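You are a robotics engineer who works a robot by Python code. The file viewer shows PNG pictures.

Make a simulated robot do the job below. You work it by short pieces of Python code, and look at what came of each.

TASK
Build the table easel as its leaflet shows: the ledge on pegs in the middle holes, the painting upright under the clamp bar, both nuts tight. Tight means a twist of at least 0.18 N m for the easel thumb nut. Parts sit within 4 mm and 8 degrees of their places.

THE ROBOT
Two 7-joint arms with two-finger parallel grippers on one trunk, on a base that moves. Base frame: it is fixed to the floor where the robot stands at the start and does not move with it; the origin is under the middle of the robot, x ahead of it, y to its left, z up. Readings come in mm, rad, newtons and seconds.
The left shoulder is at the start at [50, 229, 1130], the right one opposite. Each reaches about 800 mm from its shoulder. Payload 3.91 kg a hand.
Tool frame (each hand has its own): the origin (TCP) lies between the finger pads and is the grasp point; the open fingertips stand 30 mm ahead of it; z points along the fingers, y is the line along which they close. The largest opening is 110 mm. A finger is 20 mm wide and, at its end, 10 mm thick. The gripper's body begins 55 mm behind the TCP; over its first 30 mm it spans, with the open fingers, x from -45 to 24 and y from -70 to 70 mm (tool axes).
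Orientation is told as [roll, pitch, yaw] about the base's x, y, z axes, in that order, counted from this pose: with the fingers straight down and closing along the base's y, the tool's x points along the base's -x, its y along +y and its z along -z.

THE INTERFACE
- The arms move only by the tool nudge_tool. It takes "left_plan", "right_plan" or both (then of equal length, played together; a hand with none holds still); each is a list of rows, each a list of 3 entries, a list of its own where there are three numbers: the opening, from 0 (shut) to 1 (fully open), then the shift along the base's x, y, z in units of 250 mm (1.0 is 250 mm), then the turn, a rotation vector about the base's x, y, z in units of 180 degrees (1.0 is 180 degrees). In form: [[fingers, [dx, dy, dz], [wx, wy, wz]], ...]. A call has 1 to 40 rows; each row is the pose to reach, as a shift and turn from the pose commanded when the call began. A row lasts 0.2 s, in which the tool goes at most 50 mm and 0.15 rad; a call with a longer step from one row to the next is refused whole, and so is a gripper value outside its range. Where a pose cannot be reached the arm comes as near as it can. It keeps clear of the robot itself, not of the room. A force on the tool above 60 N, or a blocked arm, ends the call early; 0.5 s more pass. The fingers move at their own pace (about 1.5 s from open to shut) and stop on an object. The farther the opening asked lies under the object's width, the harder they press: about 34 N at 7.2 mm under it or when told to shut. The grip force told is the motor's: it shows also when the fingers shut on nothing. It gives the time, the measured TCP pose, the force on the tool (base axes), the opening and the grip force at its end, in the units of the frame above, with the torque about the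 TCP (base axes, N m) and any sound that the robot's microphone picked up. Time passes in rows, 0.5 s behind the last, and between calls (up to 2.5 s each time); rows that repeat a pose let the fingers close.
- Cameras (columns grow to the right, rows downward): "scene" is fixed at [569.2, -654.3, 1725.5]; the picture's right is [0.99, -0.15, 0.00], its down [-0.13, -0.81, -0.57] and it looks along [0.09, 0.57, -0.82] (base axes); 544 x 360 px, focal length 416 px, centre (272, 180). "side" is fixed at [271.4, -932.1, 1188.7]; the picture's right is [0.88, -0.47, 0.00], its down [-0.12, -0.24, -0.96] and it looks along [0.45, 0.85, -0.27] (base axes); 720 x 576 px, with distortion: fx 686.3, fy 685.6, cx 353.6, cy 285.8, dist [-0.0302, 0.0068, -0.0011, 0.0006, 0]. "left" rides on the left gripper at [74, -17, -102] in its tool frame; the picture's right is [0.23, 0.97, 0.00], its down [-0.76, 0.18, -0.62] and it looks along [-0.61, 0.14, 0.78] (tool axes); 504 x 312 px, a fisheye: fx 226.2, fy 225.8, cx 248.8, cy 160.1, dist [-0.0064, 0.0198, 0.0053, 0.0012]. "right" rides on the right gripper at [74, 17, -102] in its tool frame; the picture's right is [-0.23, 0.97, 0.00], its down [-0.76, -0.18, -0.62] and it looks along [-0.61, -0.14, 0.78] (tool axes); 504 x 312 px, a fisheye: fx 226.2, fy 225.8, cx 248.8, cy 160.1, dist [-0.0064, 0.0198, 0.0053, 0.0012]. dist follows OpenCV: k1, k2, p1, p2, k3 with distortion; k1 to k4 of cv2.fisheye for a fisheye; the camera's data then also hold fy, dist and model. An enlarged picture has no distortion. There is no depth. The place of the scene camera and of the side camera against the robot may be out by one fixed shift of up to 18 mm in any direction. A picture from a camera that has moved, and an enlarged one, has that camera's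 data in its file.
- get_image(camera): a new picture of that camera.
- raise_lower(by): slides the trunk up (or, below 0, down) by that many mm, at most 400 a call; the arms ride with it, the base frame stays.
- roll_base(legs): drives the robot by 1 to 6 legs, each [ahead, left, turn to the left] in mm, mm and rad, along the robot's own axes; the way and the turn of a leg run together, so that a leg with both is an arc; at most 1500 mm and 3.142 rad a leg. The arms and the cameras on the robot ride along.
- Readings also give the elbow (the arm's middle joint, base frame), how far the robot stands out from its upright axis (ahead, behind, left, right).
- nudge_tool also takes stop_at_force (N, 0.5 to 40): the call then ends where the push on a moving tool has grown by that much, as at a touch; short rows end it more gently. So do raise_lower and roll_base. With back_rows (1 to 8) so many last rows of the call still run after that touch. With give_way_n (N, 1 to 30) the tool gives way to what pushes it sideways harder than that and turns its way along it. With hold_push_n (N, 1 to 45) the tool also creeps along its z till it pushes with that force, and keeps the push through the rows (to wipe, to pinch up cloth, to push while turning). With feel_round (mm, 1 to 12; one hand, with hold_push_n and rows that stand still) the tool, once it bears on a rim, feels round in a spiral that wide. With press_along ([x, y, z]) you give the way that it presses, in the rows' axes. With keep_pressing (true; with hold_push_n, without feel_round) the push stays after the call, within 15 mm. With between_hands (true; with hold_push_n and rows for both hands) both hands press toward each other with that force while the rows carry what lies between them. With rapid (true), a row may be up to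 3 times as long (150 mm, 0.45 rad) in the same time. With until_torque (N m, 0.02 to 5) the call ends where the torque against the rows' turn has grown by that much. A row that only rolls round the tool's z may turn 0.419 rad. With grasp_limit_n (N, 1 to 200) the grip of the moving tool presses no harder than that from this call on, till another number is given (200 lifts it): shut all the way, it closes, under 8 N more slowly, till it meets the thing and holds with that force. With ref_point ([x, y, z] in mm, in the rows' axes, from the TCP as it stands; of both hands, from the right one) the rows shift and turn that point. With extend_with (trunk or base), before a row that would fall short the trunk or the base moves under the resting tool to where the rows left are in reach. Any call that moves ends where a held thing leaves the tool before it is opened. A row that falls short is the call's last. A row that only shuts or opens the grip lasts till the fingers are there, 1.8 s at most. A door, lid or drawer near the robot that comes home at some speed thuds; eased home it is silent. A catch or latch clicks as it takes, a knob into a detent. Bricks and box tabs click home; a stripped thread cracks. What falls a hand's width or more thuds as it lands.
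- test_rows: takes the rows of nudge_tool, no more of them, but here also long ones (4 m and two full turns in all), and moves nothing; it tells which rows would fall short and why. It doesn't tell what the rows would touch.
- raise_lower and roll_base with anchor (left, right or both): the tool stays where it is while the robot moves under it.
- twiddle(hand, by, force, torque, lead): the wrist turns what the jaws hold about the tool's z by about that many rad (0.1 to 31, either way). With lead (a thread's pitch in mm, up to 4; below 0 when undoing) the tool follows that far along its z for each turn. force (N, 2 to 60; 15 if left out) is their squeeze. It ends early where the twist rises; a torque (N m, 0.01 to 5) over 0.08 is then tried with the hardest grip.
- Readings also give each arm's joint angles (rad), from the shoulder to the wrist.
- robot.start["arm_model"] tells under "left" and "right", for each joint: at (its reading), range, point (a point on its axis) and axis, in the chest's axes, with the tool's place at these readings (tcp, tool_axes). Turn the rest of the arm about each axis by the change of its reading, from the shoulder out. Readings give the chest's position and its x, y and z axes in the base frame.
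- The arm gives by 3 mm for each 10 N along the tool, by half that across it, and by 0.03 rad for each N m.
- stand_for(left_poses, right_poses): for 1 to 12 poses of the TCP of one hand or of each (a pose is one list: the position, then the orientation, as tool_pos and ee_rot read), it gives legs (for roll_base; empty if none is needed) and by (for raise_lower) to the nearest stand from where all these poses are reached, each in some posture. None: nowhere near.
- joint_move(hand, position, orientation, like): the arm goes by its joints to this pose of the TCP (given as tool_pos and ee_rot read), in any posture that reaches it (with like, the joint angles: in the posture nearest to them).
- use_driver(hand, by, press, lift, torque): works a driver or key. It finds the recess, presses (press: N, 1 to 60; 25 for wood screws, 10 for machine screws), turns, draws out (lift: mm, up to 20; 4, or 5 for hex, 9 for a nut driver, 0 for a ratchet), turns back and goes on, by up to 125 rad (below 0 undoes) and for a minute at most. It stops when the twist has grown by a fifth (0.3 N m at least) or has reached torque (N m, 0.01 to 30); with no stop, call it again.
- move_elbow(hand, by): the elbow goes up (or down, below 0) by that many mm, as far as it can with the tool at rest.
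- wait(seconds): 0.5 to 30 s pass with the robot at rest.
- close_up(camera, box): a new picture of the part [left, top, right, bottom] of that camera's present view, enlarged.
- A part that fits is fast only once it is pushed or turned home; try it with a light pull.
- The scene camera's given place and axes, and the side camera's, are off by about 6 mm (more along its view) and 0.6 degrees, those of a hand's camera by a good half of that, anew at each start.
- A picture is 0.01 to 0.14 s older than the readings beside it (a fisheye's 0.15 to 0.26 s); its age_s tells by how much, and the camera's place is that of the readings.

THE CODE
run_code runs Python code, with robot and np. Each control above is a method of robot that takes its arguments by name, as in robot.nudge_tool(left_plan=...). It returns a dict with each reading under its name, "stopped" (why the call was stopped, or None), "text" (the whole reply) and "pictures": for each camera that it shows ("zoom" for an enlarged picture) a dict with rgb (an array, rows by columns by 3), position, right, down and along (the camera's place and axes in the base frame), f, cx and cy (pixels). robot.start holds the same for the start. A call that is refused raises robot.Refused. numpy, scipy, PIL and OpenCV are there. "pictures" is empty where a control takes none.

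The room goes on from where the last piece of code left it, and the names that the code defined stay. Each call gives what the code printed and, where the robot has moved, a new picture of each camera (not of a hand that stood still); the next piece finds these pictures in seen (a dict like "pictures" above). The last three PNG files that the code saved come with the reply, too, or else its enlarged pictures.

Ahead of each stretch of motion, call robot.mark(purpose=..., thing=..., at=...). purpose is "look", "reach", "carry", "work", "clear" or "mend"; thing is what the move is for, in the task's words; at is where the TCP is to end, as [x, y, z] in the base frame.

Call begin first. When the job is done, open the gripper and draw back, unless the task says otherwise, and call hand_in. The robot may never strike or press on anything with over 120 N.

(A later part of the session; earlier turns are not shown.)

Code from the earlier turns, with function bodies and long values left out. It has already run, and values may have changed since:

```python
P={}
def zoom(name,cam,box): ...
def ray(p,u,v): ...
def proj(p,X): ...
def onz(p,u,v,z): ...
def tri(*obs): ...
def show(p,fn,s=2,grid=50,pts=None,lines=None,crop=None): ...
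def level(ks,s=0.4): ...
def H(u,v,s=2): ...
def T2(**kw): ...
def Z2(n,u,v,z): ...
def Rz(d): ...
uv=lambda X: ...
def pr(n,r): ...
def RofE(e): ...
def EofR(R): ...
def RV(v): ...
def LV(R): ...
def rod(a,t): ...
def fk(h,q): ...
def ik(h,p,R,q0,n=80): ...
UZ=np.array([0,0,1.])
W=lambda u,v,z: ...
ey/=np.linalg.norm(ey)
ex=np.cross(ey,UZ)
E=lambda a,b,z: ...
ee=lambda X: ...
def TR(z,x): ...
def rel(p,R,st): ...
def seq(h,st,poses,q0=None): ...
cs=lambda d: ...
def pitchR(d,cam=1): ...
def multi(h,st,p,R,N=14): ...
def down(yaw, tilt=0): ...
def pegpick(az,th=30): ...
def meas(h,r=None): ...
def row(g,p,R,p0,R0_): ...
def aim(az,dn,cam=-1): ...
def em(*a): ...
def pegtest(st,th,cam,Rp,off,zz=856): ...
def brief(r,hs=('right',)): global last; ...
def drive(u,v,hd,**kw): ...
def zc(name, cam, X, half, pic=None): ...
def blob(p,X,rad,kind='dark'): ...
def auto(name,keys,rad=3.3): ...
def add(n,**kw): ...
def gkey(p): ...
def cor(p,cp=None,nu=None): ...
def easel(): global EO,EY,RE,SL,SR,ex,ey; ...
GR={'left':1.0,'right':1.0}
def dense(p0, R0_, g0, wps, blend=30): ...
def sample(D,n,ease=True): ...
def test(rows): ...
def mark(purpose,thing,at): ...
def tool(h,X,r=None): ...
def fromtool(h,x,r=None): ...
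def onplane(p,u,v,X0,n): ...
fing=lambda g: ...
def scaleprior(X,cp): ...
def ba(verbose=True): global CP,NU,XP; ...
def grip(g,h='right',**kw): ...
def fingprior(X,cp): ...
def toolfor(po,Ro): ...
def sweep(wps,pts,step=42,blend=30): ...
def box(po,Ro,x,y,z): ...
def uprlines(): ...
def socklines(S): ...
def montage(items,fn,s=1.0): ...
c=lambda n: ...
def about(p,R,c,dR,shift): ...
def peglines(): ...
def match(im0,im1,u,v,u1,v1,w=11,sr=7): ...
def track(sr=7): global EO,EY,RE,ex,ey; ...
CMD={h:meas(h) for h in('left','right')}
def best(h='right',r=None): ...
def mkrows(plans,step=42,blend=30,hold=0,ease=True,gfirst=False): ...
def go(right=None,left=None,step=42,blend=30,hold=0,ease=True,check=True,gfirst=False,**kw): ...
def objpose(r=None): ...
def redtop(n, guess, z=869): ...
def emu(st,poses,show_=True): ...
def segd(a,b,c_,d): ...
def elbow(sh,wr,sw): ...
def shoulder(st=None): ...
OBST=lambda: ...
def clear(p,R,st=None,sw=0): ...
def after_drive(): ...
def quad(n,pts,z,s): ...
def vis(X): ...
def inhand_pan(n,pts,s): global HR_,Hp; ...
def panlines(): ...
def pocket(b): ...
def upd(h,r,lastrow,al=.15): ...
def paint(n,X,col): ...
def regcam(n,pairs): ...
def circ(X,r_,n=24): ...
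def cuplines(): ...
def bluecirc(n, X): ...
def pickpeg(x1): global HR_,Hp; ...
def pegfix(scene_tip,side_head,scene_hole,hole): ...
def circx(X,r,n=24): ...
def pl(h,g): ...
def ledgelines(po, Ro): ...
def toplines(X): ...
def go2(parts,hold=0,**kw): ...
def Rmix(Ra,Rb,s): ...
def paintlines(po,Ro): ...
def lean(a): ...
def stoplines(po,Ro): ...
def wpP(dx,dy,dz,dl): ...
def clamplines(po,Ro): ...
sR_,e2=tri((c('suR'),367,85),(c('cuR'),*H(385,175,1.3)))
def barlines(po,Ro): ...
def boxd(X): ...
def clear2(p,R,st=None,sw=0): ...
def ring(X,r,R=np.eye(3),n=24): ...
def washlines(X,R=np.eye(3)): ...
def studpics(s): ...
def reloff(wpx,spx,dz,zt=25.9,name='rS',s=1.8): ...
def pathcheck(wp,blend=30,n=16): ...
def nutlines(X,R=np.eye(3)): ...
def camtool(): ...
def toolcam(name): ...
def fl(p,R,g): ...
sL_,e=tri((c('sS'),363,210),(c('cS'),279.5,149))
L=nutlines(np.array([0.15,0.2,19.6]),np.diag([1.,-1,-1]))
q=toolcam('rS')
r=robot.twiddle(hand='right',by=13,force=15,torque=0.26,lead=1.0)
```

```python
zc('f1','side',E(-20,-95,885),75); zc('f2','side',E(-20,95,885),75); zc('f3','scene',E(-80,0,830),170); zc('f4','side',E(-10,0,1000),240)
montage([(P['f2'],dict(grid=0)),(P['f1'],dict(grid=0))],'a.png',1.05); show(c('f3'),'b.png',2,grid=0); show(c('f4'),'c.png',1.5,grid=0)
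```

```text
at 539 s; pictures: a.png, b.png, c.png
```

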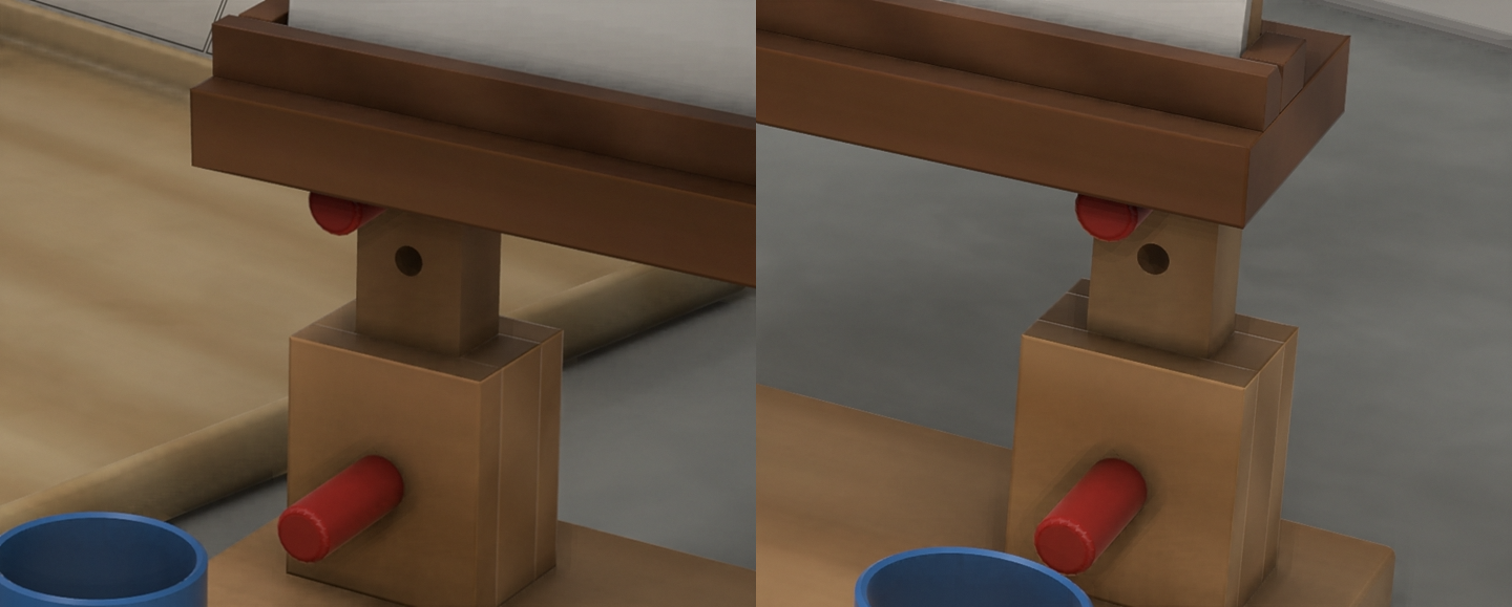

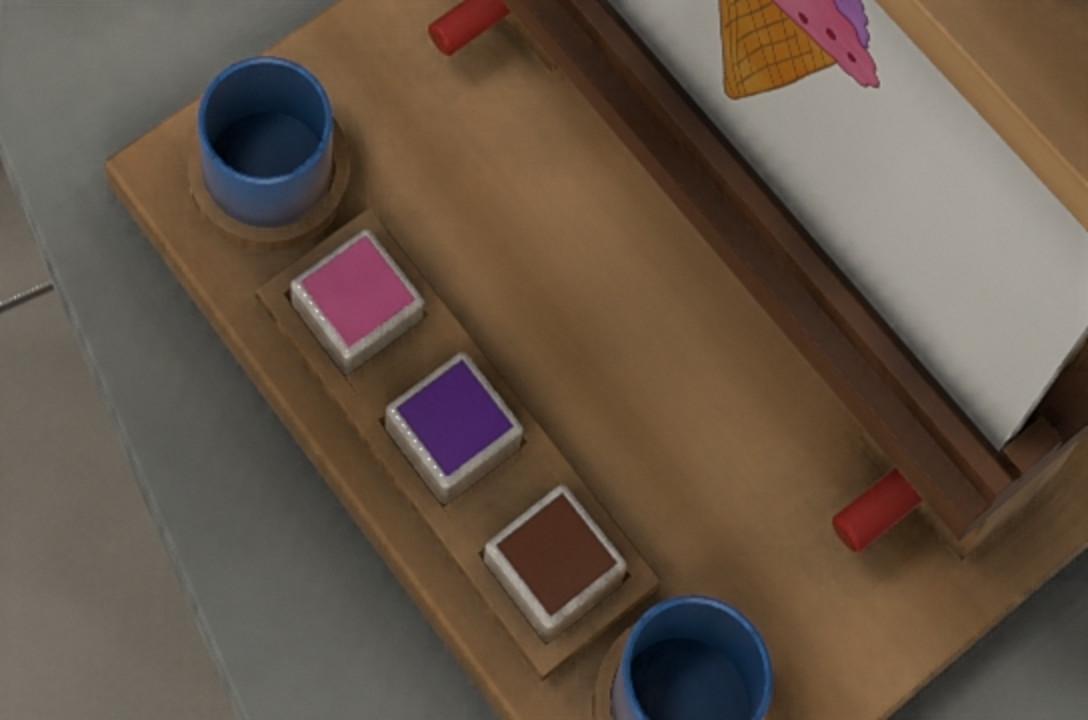

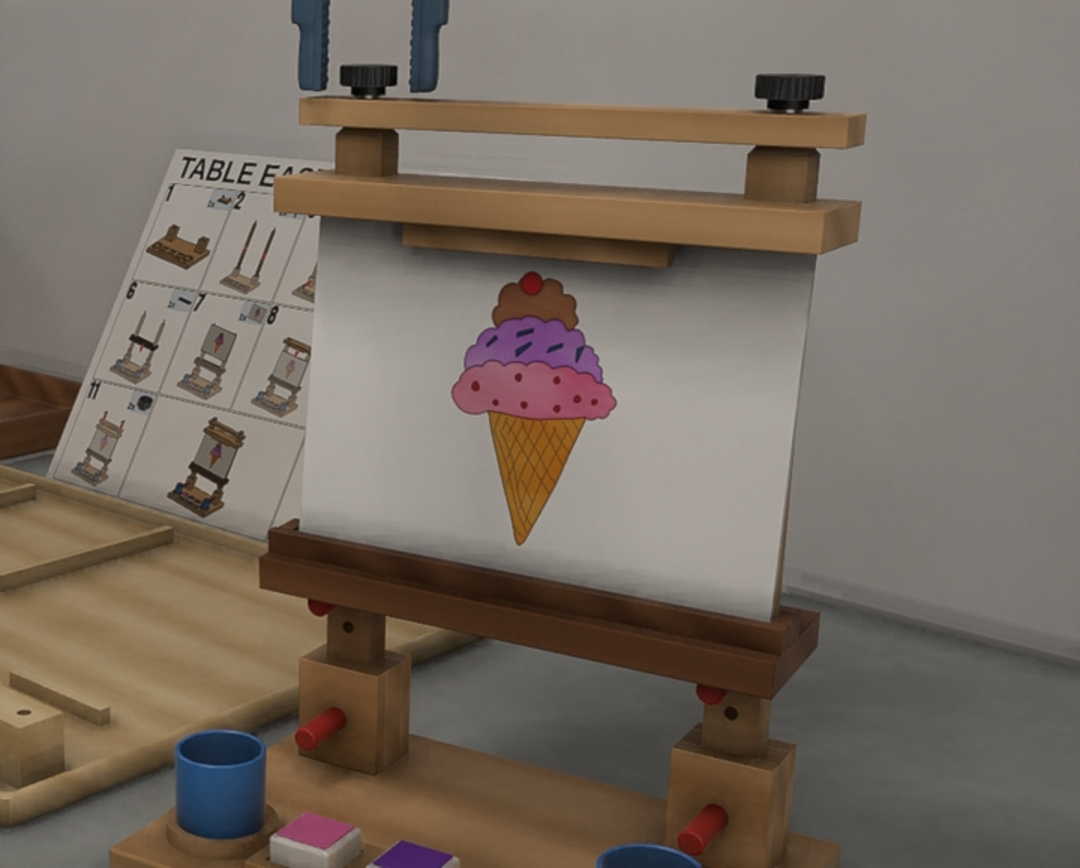

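```python
for nm,px,s_ in (('f2',(333,209),95),('f1',(349,210),-95),('f2',(302,536),95),('f1',(308,547),-95)):
    print(nm,ee(onplane(c(nm),*H(*px,1.05),E(0,s_,0),ey)))
for nm,px,s_ in (('f2',(408.5,261),95),('f1',(397,259),-95)): print('hole',ee(onplane(c(nm),*H(*px,1.05),E(0,s_,0),ey)))
print('ledge FL/FR bottom',ee(onplane(c('f2'),*H(192,165,1.05),E(0,121.8,0),ey)),ee(onplane(c('f1'),*H(487,227,1.05),E(0,-121.8,0),ey)),'BR bottom',ee(onplane(c('f1'),*H(589,108,1.05),E(0,-121.8,0),ey)))
zc('f5','left',E(0,60,910),120); show(c('f5'),'a.png',1.6,grid=0)
```

```text
f2 [-36.93  95.   908.89]
f1 [-41.36 -95.   911.05]
f2 [-46.57  95.   844.32]
f1 [-49.32 -95.   845.64]
hole [ -7.31  95.   889.34]
hole [ -9.37 -95.   890.15]
ledge FL/FR bottom [-45.56 121.8  915.08] [ -46.39 -121.8   915.63] BR bottom [  15.64 -121.8   919.18]
at 539 s; pictures: a.png
```

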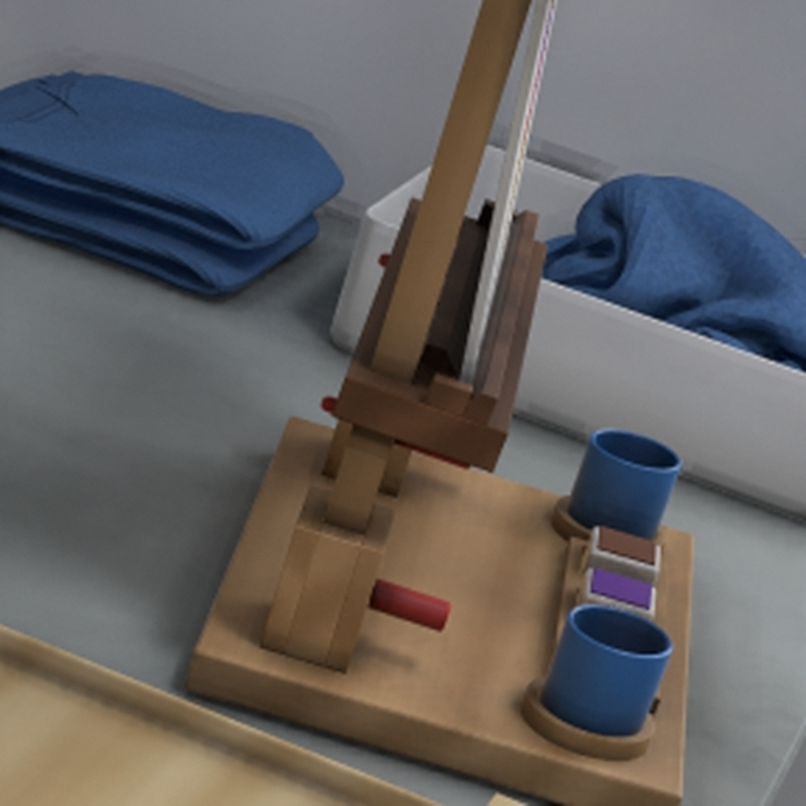

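```python
zc('g1','side',E(-25,-95,905),25); zc('g2','side',E(-25,95,905),25); zc('g3','left',E(15,0,912),45); zc('g4','right',E(20,95,912),50)
def pl2(h,g,dr=3):
    a=RV(ey*np.radians(-dr))@ex; cc=lambda X,r:[X+r*(np.cos(t)*ey+np.sin(t)*np.cross(a,ey)) for t in np.linspace(0,2*np.pi,25)]
    return [cc(h-a*(g+29.3),5.5),cc(h+a*(30-g),2.6),cc(h-ex*0-UZ*22,3.2)]
Lp=pl2(E(-7.7,-94.7,911.3),0)+pl2(E(-7.5,95,911.3),0)
montage([(P['g2'],dict(lines=Lp)),(P['g1'],dict(lines=Lp))],'a.png',1.05); show(c('g3'),'b.png',1.7); show(c('g4'),'c.png',1.4,grid=0)
```

```text
at 539 s; pictures: a.png, b.png, c.png
```

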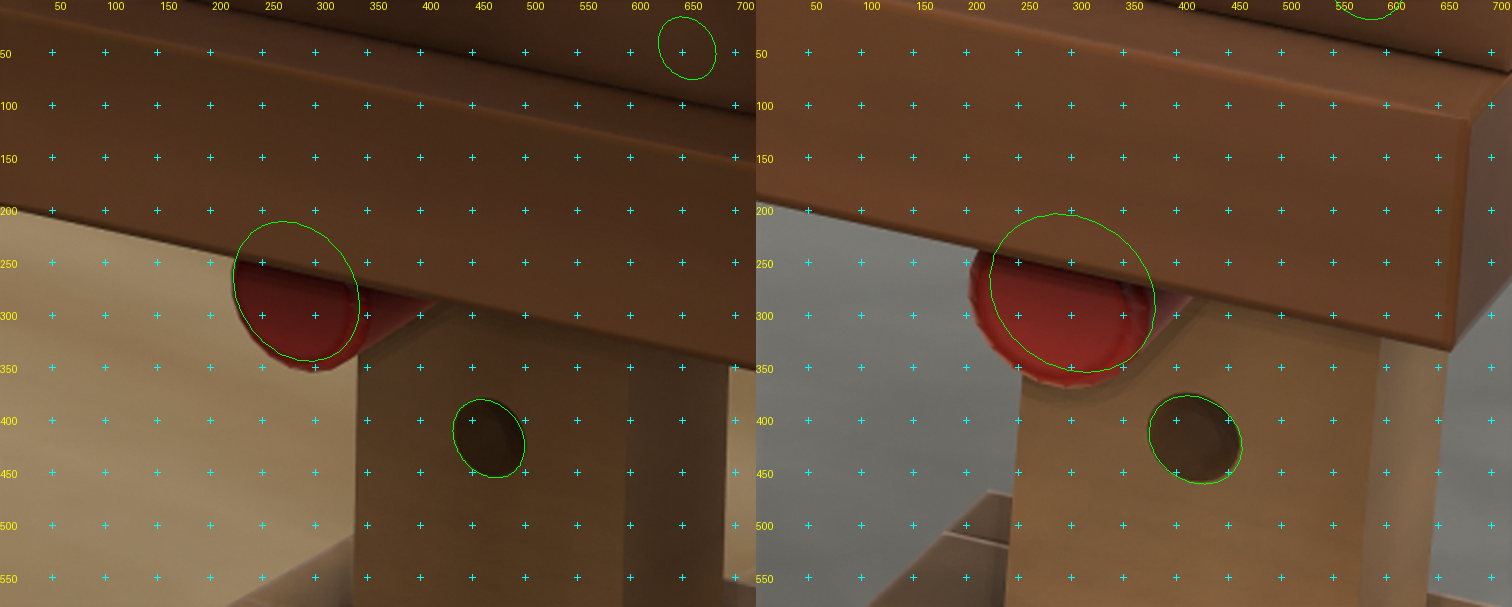

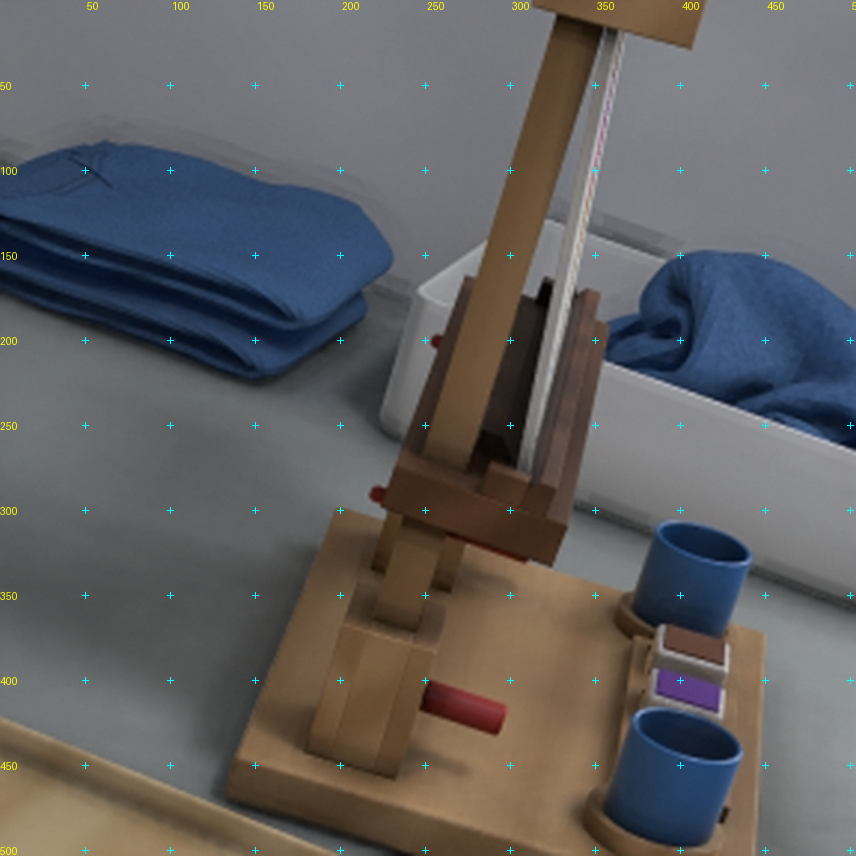

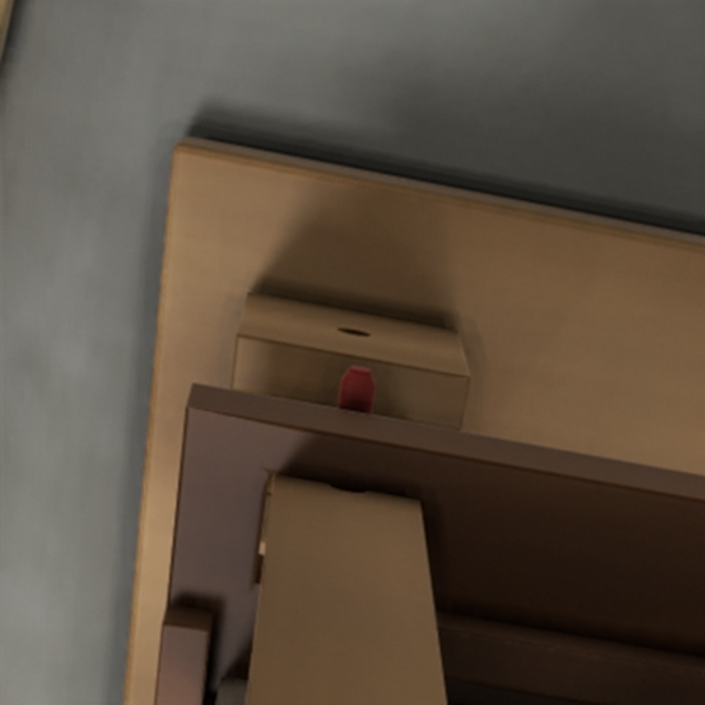

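```python
zc('g4','right',E(20,-95,912),50); show(c('g4'),'c.png',1.2,grid=0,lines=Lp)
GR['right']=0.35
p0,Rc=CMD['right']
pe=W(500,-260,1190)
mark('clear','easel thumb nut',pe)
r=go(right=[(p0+[0,0,40],Rc,0.4),(W(570,-360,1210),Rc,0.6),(pe,Rc,0.8)],blend=16)
zc('f4','side',E(-10,0,985),255); show(c('f4'),'a.png',1.4,grid=0)
zc('f6','scene',E(-30,0,980),260); show(c('f6'),'b.png',1.8,grid=0)
```

```text
8 rows
right p [ 551.4 -110.3 1188.8] uv [ 499.2  -258.85 1188.8 ] E [ -86.89  286.37 1188.8 ] rot [  -0.4    -0.63 -130.46] F [-0.5, -0.4, -0.5] T [0.0, 0.02, 0.0] gap 87.8 grip 0.0
   q [1.169, 1.58, -0.796, 2.251, -1.316, 1.866, 0.218] elbow uv [ 287.6  -450.39 1290.7 ]
   stopped: None | t 541.7 chest [144.5, 127.4, 1281.0]
   > right joints allow a turn about the tool's z of: [2.793, -3.142]
   > stops so far: 1
   meas-cmd (E axes) [ 0.04  1.81 -1.43] [ 0.08  0.06 -0.35]
at 542 s; pictures: scene, right, side, c.png, a.png, b.png
```

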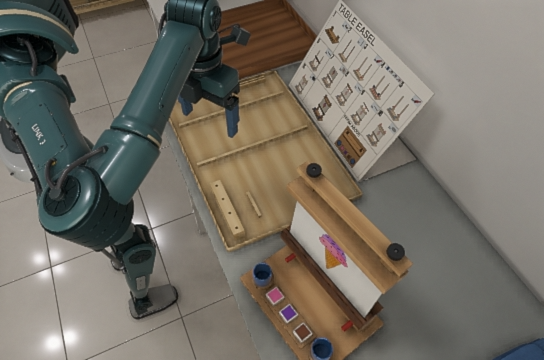

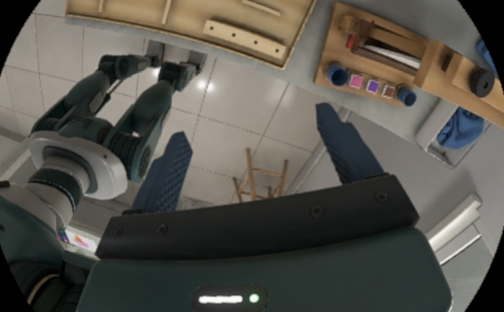

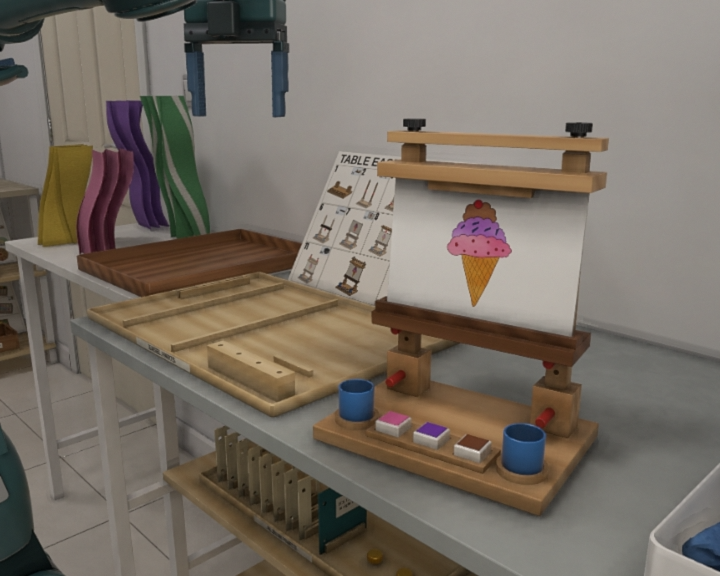

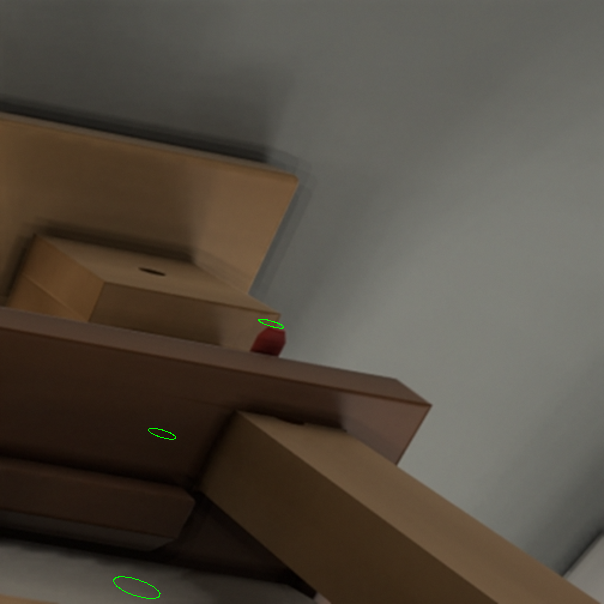

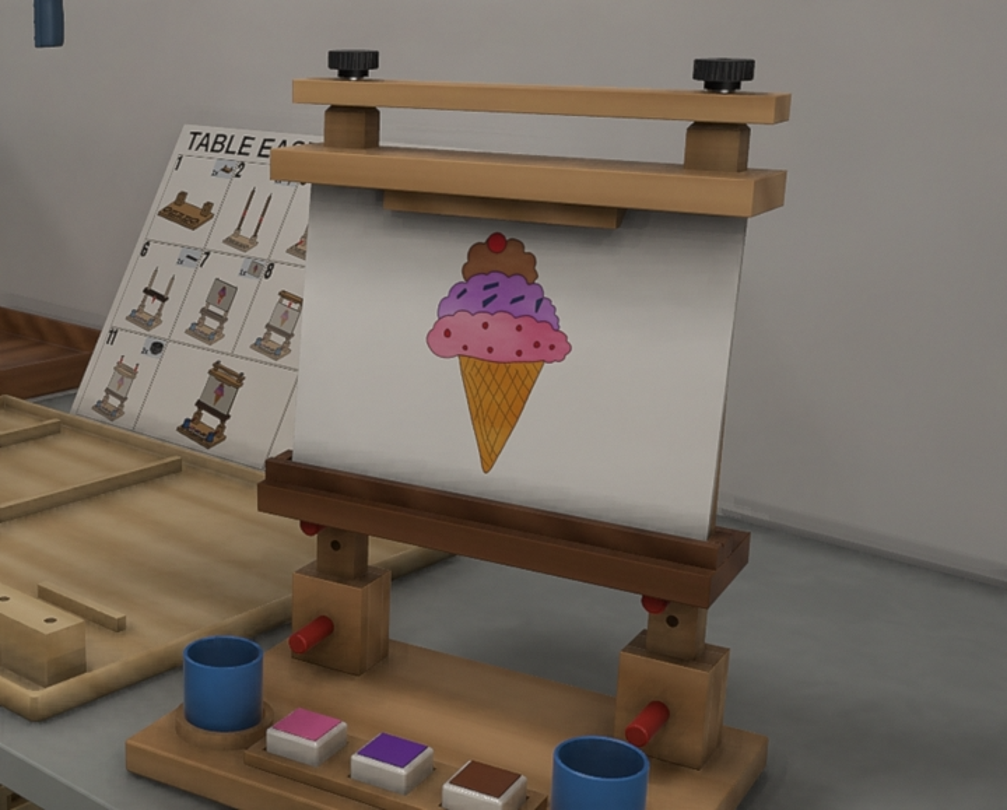

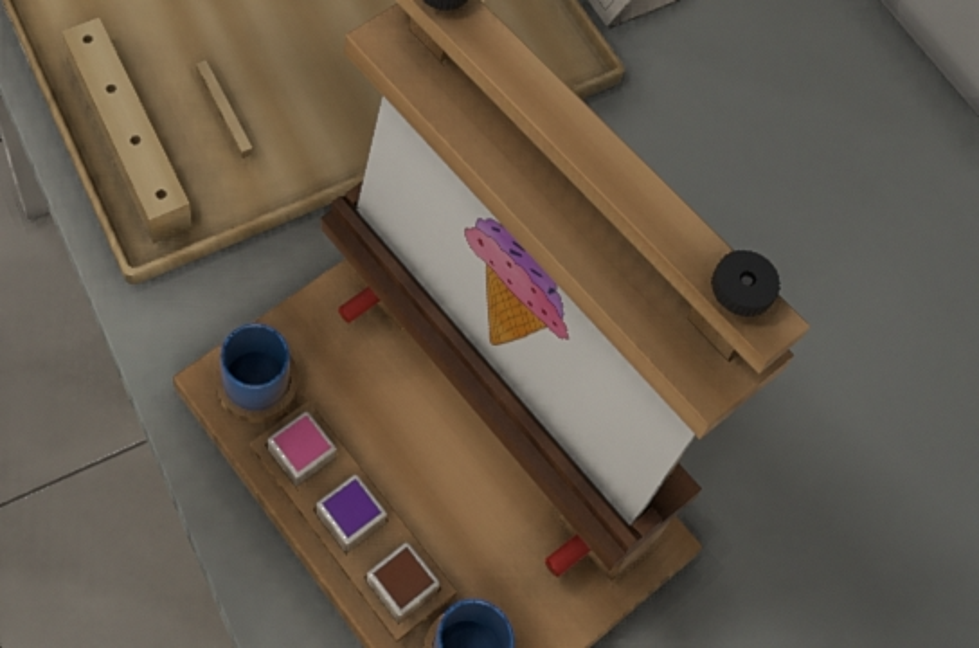

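Request:
hand_in()

```text
Handed in.
```

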